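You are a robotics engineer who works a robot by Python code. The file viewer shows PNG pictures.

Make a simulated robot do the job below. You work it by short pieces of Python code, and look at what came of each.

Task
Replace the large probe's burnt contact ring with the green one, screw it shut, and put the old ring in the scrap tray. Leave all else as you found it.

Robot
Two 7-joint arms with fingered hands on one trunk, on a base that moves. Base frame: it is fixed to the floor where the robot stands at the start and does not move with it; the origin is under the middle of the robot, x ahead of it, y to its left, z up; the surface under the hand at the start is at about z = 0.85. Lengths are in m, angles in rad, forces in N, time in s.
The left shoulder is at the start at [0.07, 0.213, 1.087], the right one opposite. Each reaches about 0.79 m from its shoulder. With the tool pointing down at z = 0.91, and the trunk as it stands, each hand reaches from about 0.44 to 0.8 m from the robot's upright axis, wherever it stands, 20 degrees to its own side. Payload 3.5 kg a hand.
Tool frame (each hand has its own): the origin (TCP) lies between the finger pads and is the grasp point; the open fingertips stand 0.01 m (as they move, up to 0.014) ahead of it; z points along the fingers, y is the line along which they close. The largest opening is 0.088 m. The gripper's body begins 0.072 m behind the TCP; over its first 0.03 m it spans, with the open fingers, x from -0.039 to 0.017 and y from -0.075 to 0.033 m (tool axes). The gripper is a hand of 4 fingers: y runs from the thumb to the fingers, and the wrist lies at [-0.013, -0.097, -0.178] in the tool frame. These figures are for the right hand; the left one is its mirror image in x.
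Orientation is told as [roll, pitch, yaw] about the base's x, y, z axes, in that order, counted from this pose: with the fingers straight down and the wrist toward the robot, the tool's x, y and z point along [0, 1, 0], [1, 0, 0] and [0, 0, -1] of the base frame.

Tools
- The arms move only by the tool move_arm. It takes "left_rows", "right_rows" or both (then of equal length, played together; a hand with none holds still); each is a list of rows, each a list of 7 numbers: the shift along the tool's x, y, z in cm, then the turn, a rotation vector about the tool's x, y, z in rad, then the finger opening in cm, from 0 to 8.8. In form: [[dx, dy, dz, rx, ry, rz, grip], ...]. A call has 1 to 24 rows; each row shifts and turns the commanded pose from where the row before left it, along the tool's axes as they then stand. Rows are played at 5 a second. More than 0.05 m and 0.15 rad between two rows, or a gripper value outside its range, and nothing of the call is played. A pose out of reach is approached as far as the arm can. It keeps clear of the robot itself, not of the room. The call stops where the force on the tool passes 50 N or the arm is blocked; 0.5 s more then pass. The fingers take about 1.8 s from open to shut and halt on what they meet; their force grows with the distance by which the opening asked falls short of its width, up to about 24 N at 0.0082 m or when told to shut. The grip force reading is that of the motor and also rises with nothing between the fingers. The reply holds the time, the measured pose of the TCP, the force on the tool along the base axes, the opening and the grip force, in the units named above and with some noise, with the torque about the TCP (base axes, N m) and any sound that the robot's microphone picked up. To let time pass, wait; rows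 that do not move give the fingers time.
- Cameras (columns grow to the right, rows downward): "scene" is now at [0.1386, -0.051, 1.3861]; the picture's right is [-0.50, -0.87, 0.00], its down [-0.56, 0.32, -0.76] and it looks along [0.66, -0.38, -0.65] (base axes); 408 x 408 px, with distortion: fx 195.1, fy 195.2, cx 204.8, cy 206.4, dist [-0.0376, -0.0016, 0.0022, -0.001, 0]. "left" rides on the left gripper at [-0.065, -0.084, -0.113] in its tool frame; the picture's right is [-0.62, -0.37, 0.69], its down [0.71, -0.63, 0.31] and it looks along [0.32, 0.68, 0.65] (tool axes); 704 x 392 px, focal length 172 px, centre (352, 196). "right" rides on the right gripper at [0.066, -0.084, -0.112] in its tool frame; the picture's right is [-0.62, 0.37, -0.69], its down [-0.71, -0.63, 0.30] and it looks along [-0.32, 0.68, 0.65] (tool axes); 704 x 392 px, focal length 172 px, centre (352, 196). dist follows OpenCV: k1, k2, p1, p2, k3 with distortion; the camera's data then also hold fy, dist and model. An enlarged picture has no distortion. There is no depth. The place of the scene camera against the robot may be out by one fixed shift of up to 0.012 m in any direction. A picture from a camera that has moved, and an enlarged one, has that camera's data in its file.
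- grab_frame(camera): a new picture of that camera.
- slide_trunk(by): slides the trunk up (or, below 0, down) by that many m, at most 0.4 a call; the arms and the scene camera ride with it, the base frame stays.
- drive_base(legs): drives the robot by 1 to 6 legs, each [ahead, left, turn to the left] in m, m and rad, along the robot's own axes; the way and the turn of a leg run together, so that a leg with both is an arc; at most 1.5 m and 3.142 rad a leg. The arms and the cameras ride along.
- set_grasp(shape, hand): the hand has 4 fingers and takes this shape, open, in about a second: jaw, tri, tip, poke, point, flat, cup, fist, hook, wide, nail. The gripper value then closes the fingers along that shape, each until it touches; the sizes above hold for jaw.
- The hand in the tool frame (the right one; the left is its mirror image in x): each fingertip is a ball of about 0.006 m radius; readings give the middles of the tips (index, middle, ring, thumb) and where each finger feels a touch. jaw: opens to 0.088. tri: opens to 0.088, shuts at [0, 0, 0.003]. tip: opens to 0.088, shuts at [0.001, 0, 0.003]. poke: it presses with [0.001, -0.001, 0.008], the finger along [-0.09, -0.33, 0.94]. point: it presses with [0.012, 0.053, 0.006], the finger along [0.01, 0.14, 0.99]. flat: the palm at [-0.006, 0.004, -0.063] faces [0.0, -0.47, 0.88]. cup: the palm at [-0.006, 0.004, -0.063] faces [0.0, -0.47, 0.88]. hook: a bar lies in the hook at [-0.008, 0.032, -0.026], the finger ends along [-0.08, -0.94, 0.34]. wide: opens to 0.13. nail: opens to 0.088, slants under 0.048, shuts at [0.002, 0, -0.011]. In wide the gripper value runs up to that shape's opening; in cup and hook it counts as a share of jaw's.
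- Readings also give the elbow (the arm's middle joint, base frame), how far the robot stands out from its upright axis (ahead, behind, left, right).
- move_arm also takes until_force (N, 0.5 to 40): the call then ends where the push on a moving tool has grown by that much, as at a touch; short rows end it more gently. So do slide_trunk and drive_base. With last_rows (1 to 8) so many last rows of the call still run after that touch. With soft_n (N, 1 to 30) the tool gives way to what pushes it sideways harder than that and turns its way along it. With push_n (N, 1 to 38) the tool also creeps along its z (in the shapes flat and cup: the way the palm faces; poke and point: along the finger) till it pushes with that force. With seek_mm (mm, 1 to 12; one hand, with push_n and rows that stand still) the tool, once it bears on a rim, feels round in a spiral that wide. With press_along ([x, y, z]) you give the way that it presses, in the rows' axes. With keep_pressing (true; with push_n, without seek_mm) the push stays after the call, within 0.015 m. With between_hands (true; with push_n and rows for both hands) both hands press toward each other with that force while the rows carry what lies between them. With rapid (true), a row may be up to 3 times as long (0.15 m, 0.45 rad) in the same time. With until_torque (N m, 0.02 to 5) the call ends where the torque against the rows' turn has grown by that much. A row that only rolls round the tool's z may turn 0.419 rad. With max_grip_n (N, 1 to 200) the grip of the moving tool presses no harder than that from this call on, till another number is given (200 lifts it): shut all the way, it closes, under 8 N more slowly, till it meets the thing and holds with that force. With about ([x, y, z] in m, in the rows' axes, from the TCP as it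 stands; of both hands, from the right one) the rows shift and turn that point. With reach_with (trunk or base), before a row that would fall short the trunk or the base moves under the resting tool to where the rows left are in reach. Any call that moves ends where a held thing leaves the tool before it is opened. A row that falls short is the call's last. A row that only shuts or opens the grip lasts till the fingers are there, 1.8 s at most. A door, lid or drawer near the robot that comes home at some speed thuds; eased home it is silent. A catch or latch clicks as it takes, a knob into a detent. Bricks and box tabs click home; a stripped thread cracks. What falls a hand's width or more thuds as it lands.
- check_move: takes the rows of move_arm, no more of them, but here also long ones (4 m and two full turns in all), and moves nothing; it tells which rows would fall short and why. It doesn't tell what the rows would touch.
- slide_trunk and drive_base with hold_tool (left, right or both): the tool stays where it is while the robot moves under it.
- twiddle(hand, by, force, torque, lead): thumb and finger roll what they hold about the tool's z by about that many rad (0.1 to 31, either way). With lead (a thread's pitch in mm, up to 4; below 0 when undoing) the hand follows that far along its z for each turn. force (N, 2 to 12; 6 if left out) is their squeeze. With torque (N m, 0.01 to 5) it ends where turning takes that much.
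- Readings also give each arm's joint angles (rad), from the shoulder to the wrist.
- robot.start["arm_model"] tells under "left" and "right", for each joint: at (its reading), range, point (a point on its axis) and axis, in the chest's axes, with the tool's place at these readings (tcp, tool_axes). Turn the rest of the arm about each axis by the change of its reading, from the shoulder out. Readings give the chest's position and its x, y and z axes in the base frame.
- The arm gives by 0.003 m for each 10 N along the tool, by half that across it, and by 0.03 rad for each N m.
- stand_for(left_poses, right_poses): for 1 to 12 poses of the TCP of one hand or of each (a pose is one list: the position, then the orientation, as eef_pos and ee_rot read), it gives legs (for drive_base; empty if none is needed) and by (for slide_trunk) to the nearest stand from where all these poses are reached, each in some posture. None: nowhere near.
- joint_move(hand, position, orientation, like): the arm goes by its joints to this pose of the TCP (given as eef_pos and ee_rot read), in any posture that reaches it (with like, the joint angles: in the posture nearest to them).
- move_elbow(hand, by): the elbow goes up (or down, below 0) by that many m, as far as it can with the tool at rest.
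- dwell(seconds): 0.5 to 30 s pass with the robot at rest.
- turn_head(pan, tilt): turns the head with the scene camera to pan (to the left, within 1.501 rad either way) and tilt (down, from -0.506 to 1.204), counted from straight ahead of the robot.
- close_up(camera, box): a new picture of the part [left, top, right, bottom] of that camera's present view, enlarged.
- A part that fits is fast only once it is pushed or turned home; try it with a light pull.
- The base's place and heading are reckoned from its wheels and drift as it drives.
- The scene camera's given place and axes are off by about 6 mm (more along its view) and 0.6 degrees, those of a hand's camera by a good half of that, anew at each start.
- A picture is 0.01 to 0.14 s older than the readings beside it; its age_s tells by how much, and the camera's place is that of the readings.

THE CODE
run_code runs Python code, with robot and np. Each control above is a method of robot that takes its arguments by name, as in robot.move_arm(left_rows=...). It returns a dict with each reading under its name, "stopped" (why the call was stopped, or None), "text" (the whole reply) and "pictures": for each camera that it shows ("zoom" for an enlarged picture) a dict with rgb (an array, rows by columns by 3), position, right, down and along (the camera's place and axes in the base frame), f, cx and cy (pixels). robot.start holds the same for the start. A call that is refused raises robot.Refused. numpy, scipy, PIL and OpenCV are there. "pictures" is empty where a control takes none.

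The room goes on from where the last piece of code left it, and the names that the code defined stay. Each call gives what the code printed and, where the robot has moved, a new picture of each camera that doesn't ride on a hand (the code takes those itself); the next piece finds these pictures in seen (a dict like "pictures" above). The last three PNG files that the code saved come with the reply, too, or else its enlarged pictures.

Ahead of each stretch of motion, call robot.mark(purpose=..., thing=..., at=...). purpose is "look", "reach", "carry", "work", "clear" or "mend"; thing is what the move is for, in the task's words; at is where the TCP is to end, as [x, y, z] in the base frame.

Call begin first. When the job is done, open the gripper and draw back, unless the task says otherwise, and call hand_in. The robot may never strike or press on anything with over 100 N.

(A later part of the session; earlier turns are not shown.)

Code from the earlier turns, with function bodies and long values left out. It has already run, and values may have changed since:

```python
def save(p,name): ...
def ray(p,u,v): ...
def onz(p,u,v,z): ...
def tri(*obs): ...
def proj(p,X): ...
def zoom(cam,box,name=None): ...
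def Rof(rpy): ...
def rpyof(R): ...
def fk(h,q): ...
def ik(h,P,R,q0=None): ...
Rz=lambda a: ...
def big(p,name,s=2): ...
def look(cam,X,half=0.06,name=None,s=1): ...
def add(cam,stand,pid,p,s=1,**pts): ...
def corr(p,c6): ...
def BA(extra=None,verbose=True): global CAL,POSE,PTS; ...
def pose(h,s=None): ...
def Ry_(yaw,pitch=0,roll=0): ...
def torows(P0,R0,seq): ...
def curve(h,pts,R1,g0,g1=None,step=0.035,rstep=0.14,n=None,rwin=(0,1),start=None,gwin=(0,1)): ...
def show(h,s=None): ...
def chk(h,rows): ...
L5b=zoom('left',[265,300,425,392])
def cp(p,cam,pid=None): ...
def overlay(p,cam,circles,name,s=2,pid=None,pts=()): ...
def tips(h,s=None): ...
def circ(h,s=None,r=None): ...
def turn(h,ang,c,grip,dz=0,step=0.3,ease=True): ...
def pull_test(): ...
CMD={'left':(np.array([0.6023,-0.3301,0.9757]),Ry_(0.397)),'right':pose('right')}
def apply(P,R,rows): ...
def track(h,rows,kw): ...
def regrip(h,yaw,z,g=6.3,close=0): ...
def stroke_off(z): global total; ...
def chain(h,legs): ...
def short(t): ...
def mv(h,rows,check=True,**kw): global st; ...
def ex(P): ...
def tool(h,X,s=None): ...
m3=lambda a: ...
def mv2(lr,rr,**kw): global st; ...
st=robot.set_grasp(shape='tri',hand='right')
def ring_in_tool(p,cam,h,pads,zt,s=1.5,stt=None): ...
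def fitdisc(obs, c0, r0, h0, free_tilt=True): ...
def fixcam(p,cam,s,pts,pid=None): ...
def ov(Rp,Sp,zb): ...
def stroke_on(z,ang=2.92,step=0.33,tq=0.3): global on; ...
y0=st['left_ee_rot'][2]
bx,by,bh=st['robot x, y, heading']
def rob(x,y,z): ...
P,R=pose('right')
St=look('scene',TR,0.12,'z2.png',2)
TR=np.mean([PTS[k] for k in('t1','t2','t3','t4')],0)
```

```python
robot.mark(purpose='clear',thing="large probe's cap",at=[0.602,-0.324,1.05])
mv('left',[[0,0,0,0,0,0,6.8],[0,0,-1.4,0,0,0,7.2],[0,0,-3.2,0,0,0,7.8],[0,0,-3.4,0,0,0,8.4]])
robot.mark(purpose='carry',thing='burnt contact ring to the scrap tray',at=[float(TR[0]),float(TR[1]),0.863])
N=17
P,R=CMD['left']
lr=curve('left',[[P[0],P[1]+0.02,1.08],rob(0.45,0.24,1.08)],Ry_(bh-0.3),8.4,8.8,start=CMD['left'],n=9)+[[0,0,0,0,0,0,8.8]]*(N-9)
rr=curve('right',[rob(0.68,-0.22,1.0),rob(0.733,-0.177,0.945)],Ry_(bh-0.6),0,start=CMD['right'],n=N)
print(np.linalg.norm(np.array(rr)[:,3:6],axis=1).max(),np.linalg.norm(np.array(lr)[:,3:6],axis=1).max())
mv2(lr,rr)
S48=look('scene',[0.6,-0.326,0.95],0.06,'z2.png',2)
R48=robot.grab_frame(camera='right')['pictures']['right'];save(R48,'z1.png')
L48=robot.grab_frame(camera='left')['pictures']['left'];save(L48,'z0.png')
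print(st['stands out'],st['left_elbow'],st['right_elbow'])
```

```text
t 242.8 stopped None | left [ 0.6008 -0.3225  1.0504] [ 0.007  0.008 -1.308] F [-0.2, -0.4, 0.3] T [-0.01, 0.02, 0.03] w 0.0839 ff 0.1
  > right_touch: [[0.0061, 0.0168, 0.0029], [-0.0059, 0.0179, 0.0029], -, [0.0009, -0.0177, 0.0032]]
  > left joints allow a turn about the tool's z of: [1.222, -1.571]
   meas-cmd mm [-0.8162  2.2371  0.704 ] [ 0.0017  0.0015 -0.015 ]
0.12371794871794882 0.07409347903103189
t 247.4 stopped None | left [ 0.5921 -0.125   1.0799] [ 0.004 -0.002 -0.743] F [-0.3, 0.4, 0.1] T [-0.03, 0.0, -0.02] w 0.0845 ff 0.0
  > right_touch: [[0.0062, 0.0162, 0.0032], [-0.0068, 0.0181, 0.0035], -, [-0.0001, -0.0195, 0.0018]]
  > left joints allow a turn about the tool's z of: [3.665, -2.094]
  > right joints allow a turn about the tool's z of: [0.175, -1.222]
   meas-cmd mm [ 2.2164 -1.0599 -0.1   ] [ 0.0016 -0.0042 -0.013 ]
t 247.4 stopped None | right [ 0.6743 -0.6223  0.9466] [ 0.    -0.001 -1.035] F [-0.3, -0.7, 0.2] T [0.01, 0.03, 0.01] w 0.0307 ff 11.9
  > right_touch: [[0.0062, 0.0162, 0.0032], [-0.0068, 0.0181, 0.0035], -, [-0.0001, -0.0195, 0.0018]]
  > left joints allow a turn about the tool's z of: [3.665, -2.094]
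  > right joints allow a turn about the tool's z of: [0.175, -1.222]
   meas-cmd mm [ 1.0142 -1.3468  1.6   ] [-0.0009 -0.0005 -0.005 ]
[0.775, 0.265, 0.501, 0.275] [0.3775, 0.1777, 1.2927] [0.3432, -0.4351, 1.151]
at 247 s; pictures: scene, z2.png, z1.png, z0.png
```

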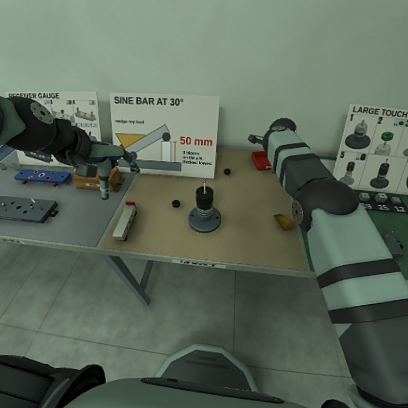

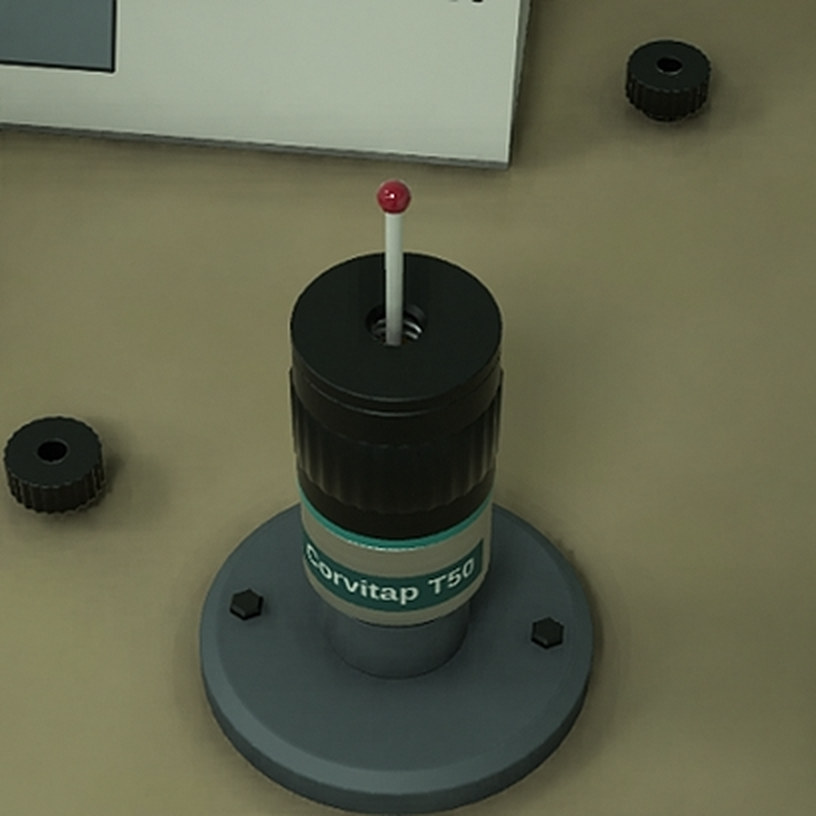

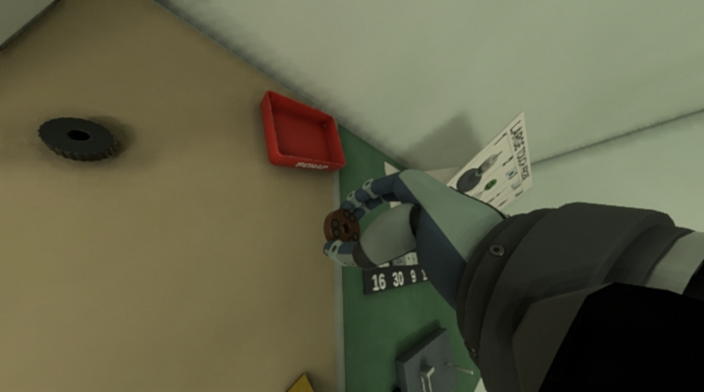

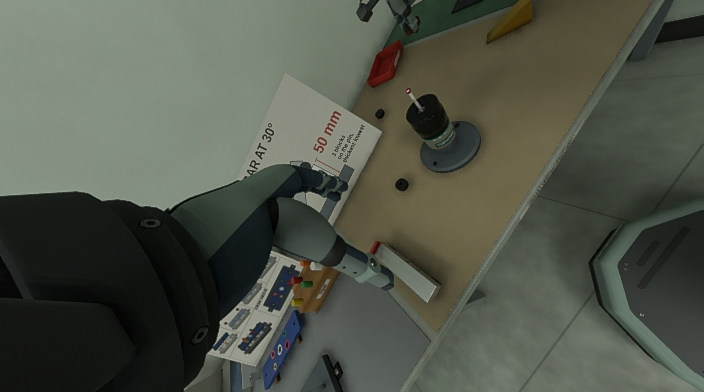

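```python
R48z=look('right',TR,0.09,'z0.png',1.5);st48=st
d=Rz(-bh)@(TR-np.array(st['right_eef_pos']));print(d)
st=robot.drive_base(legs=[[0.157,0,0]]);show('right');print(st['robot x, y, heading'],st['stands out'])
CMD['right']=pose('right');CMD['left']=pose('left')
R49=look('right',TR,0.08,'z1.png',1.5)
S49=look('scene',TR+[0,0,0.03],0.12,'z2.png',2)
```

```text
[ 0.1563  0.0009 -0.0676]
t 249.6 stopped None | right [ 0.8185 -0.6883  0.9455] [-0.002  0.    -1.035] F [-0.1, 0.4, 0.5] T [0.03, 0.0, -0.01] w 0.0311 ff 9.7
  > right_touch: [[0.0059, 0.0168, 0.0027], [-0.0071, 0.0178, 0.0033], -, [0.0014, -0.0188, 0.0015]]
[0.2289, -0.214, -0.432] [0.774, 0.265, 0.502, 0.275]
at 250 s; pictures: scene, z0.png, z1.png, z2.png
```

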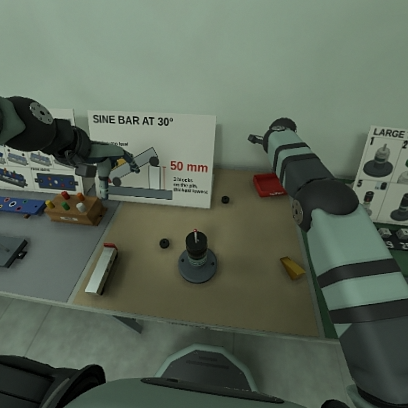

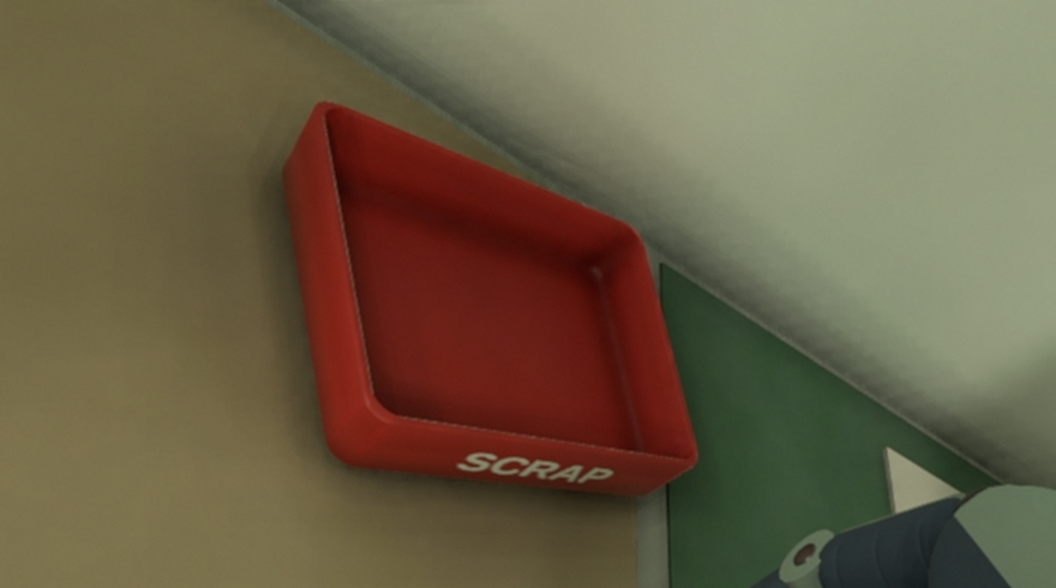

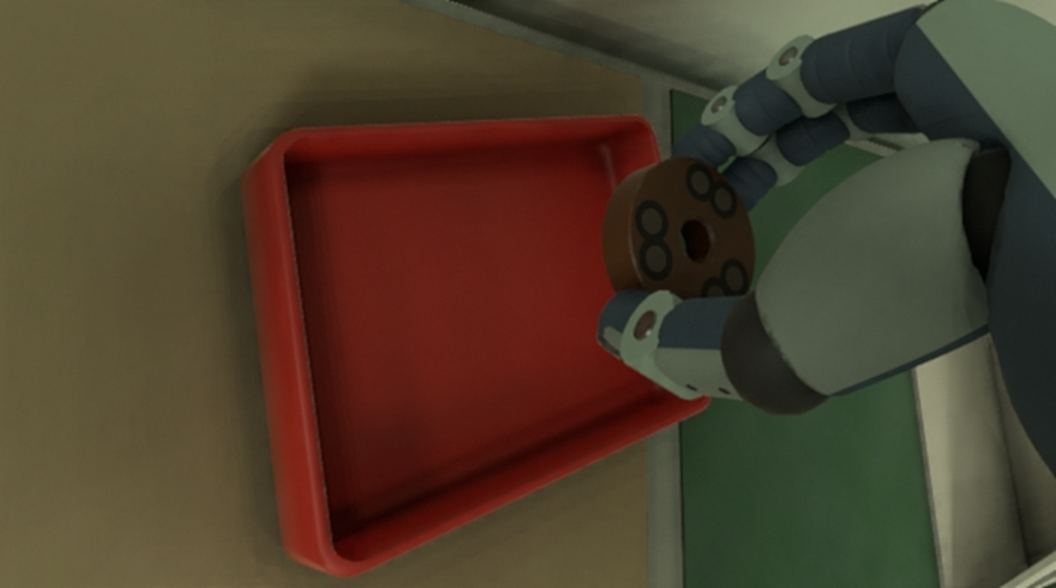

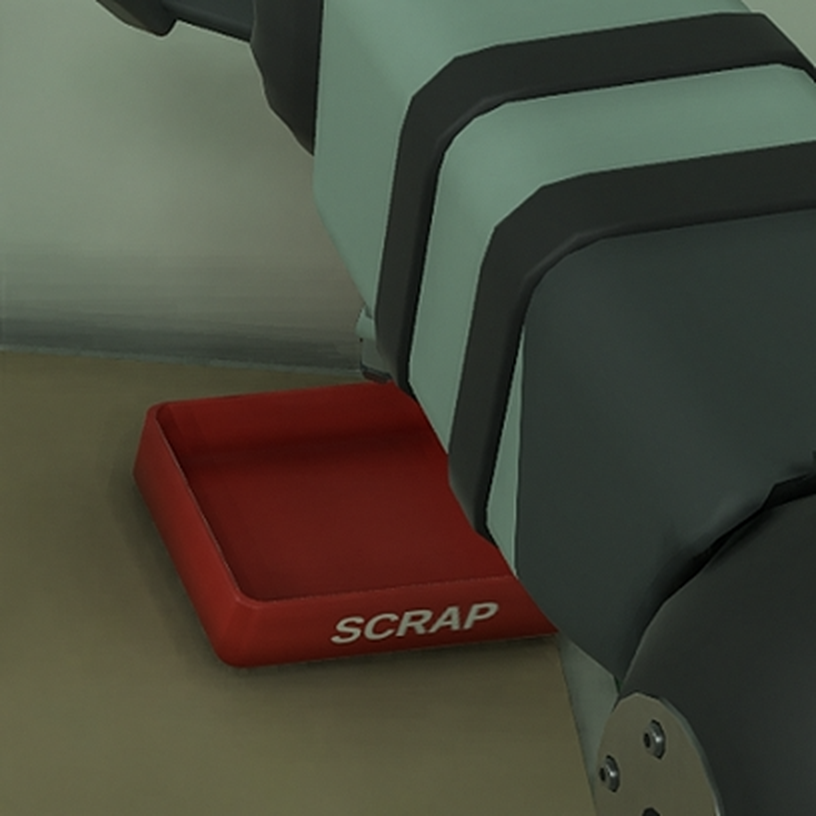

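```python
q0=cp(R48z,'right');q1=cp(R49,'right')
c0=[(378,410),(693,461),(636,229),(324,106)];c1=[(336,567),(722,392),(650,121),(282,136)]
for a,b in zip(c0,c1):print(tri((q0,a[0]/1.5,a[1]/1.5),(q1,b[0]/1.5,b[1]/1.5)),onz(q1,b[0]/1.5,b[1]/1.5,0.877))
C=np.mean([onz(q1,b[0]/1.5,b[1]/1.5,0.877) for b in c1],0);print(C,tool('right',C))
P,R=CMD['right']
T=C-R@np.array([0,0.002,0])
assert np.linalg.norm(T[:2]-P[:2])<0.015
mv('right',curve('right',[[T[0],T[1],0.925],[T[0],T[1],0.893]],R,0,start=CMD['right'],step=0.018))
mv('right',[[0,0,0.3,0,0,0,0]]*14,until_force=2.5)
R50=look('right',[T[0],T[1],0.865],0.08,'z1.png',1.5)
S50=look('scene',TR+[0,0,0.01],0.1,'z2.png',2)
```

```text
(array([ 0.7799, -0.6224,  0.8797]), [0.0007, 0.0007]) [ 0.7795 -0.6224  0.877 ]
(array([ 0.7612, -0.7371,  0.8795]), [0.002, 0.002]) [ 0.7592 -0.7418  0.877 ]
(array([ 0.854, -0.749,  0.881]), [0.0003, 0.0003]) [ 0.8544 -0.7531  0.877 ]
(array([ 0.8738, -0.6388,  0.8773]), [0.0007, 0.0007]) [ 0.8741 -0.6382  0.877 ]
[ 0.8168 -0.6889  0.877 ] [-0.0016 -0.0004  0.0685]
t 250.6 stopped None | right [ 0.8167 -0.6885  0.8931] [-0.002  0.    -1.035] F [0.8, -0.2, 0.2] T [0.02, -0.03, 0.02] w 0.0311 ff 10.3
  > right_touch: [[0.0058, 0.0176, 0.0027], [-0.0069, 0.0182, 0.0032], -, [0.001, -0.0193, 0.0026]]
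  > right joints allow a turn about the tool's z of: [0.175, -1.222]
   meas-cmd mm [ 0.9226 -1.3398  0.1   ] [0. 0. 0.]
t 253.5 stopped stopped in row 12 (right hand): the force on the tool changed by as much as was asked; the commanded pose now lies on the row's line, as far along as the tool got | right [ 0.8153 -0.6874  0.8647] [-0.002  0.    -1.035] F [0.5, -0.4, 0.8] T [0.0, -0.03, -0.01] w 0.0306 ff 11.6
  > right_touch: [[0.006, 0.0168, 0.003], [-0.0073, 0.0175, 0.0026], -, [-0.0003, -0.0188, 0.0042]]
  > right joints allow a turn about the tool's z of: [0.175, -1.222]
  > stopped in row 12 (right hand): the force on the tool changed by as much as was asked; the commanded pose now lies on the row's line, as far along as the tool got
   meas-cmd mm [0. 0. 0.] [0. 0. 0.]
at 253 s; pictures: scene, z1.png, z2.png
```

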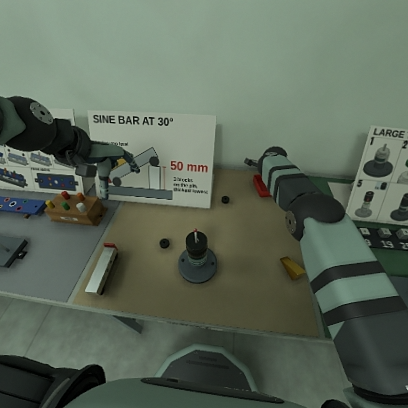

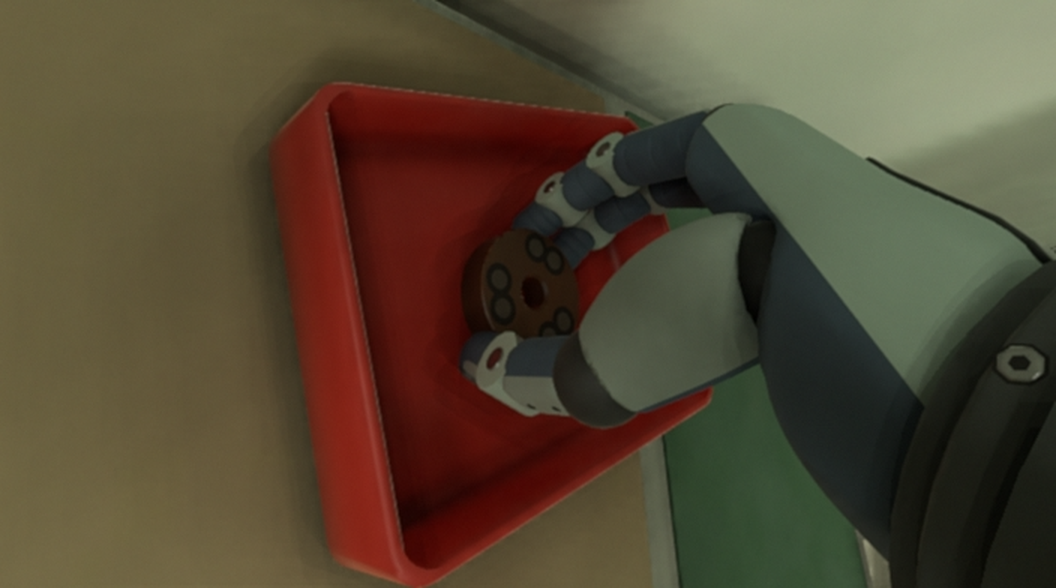

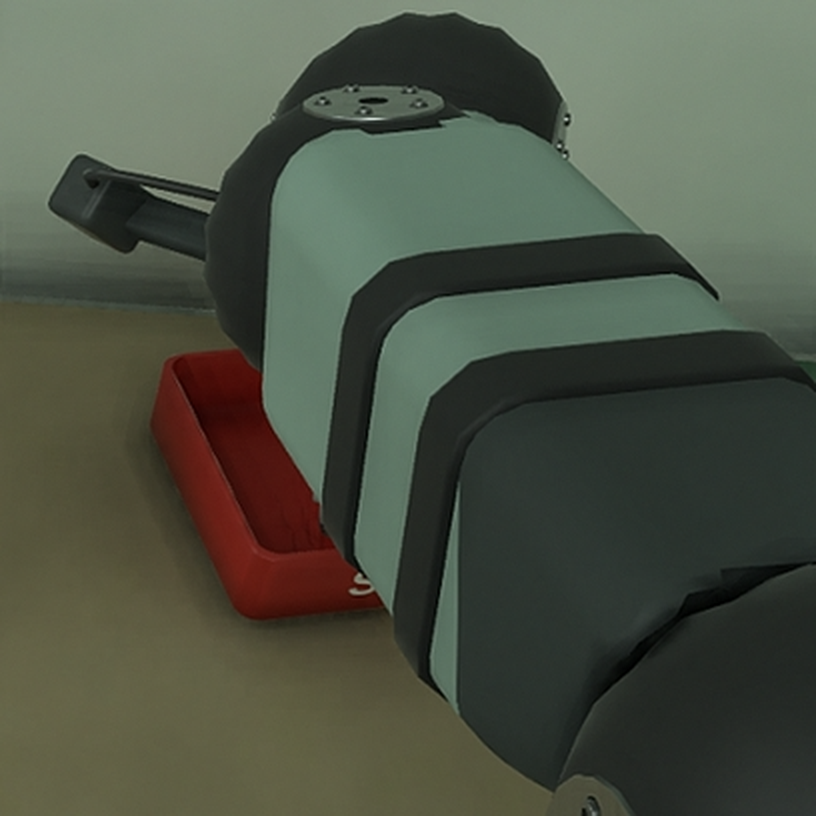

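```python
bx,by,bh=st['robot x, y, heading']
end=rob(0.52,-0.29,1.06)
robot.mark(purpose='clear',thing='burnt contact ring in the scrap tray',at=[float(v) for v in end])
P,R=CMD['right']
r0=[[0,0,0,0,0,0,4.7],[0,0,-1.2,0,0,0,4.7],[0,0,-2.5,0,0,0,4.7]]
cur=apply(P,R,r0)
rows=r0+curve('right',[[P[0],P[1],0.97],rob(0.64,-0.23,1.04),end],Ry_(bh+0.2),4.7,8.8,start=cur,step=0.035,rwin=(0.1,1),gwin=(0.15,0.9))
mv('right',rows)
S51=look('scene',TR,0.09,'z0.png',2)
S52=look('scene',[0.6,-0.326,0.93],0.1,'z1.png',2)
F=robot.grab_frame(camera='scene')['pictures']['scene'];big(F,'z2.png',2.5)
```

```text
t 258.4 stopped None | right [ 0.5799 -0.6947  1.0601] [-0.003 -0.002 -0.231] F [0.5, 0.0, 0.2] T [-0.02, 0.01, -0.03] w 0.0818 ff 0.1
  > right joints allow a turn about the tool's z of: [1.92, -1.396]
   meas-cmd mm [0.1918 0.2755 0.1   ] [-0.0034 -0.0013  0.001 ]
at 258 s; pictures: scene, z0.png, z1.png, z2.png
```

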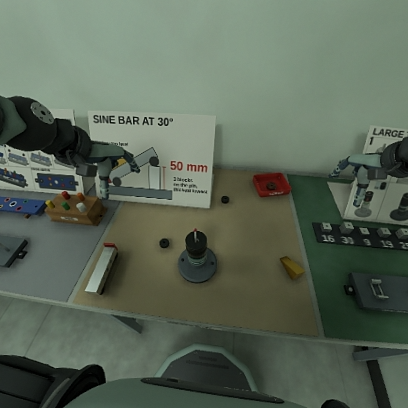

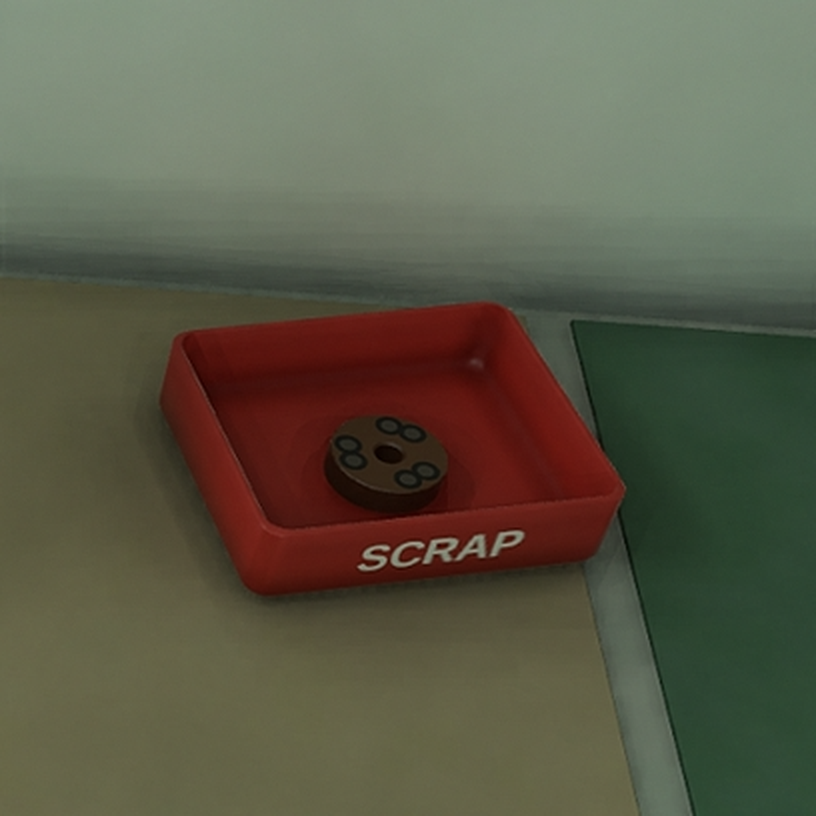

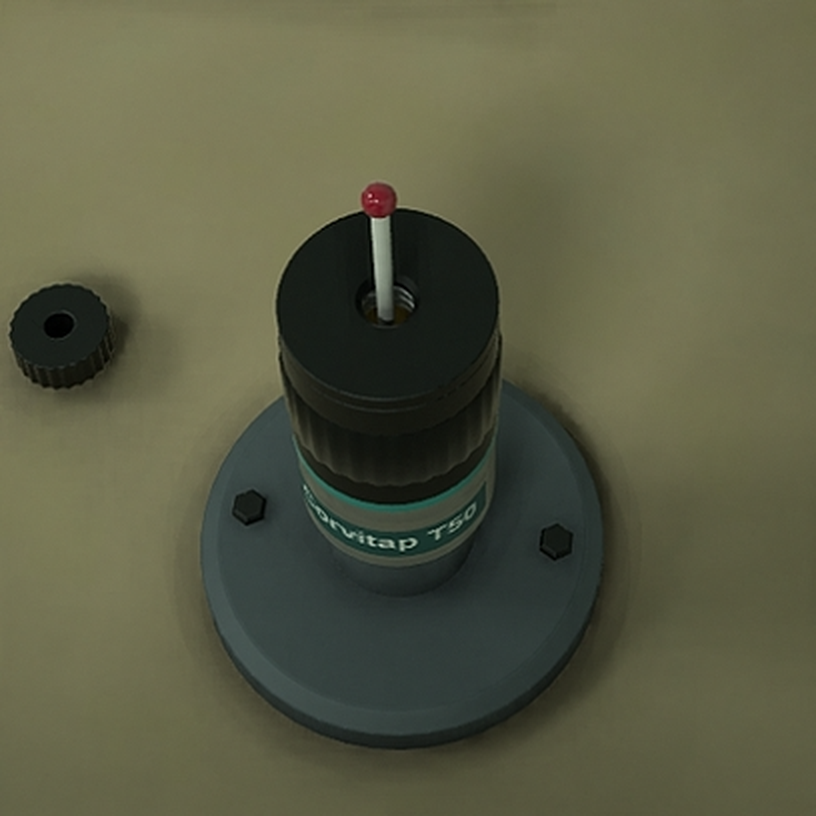

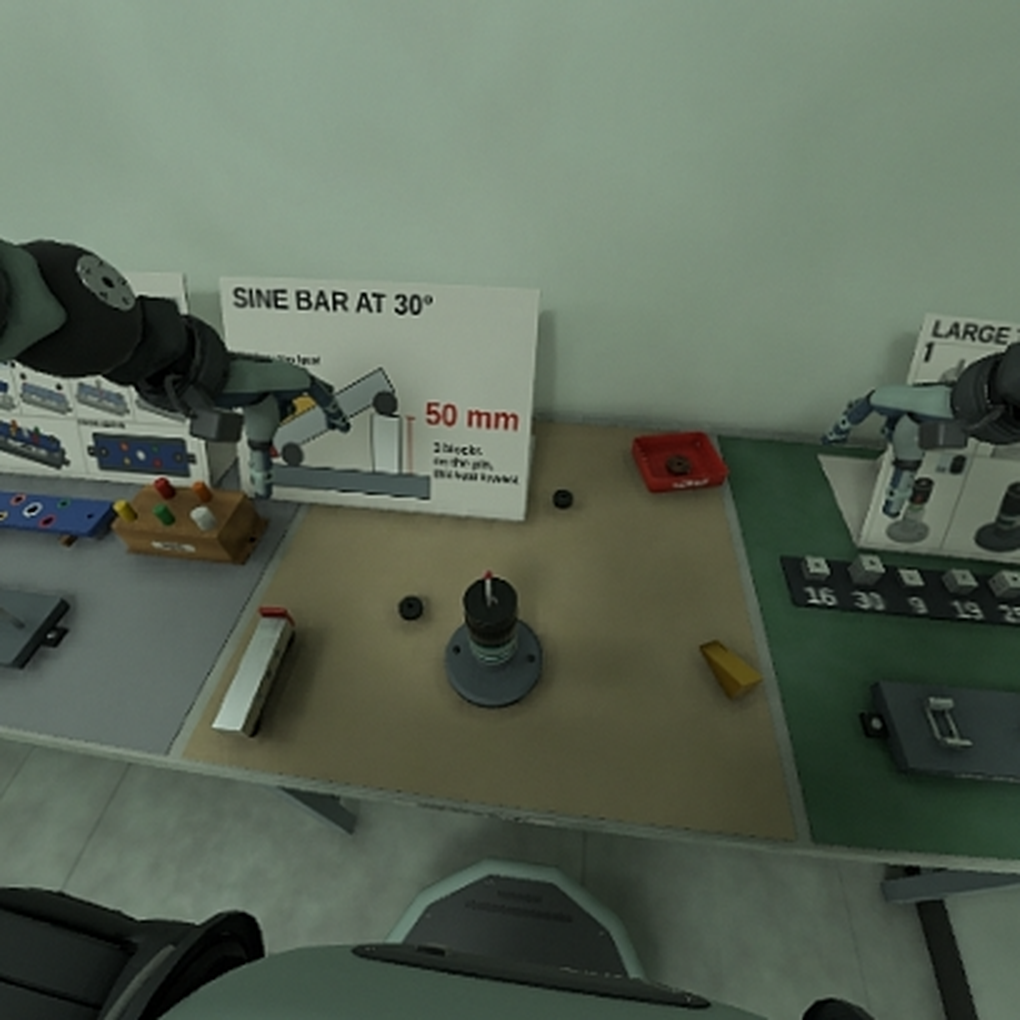

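Request:
hand_in()

```text
Handed in.
```

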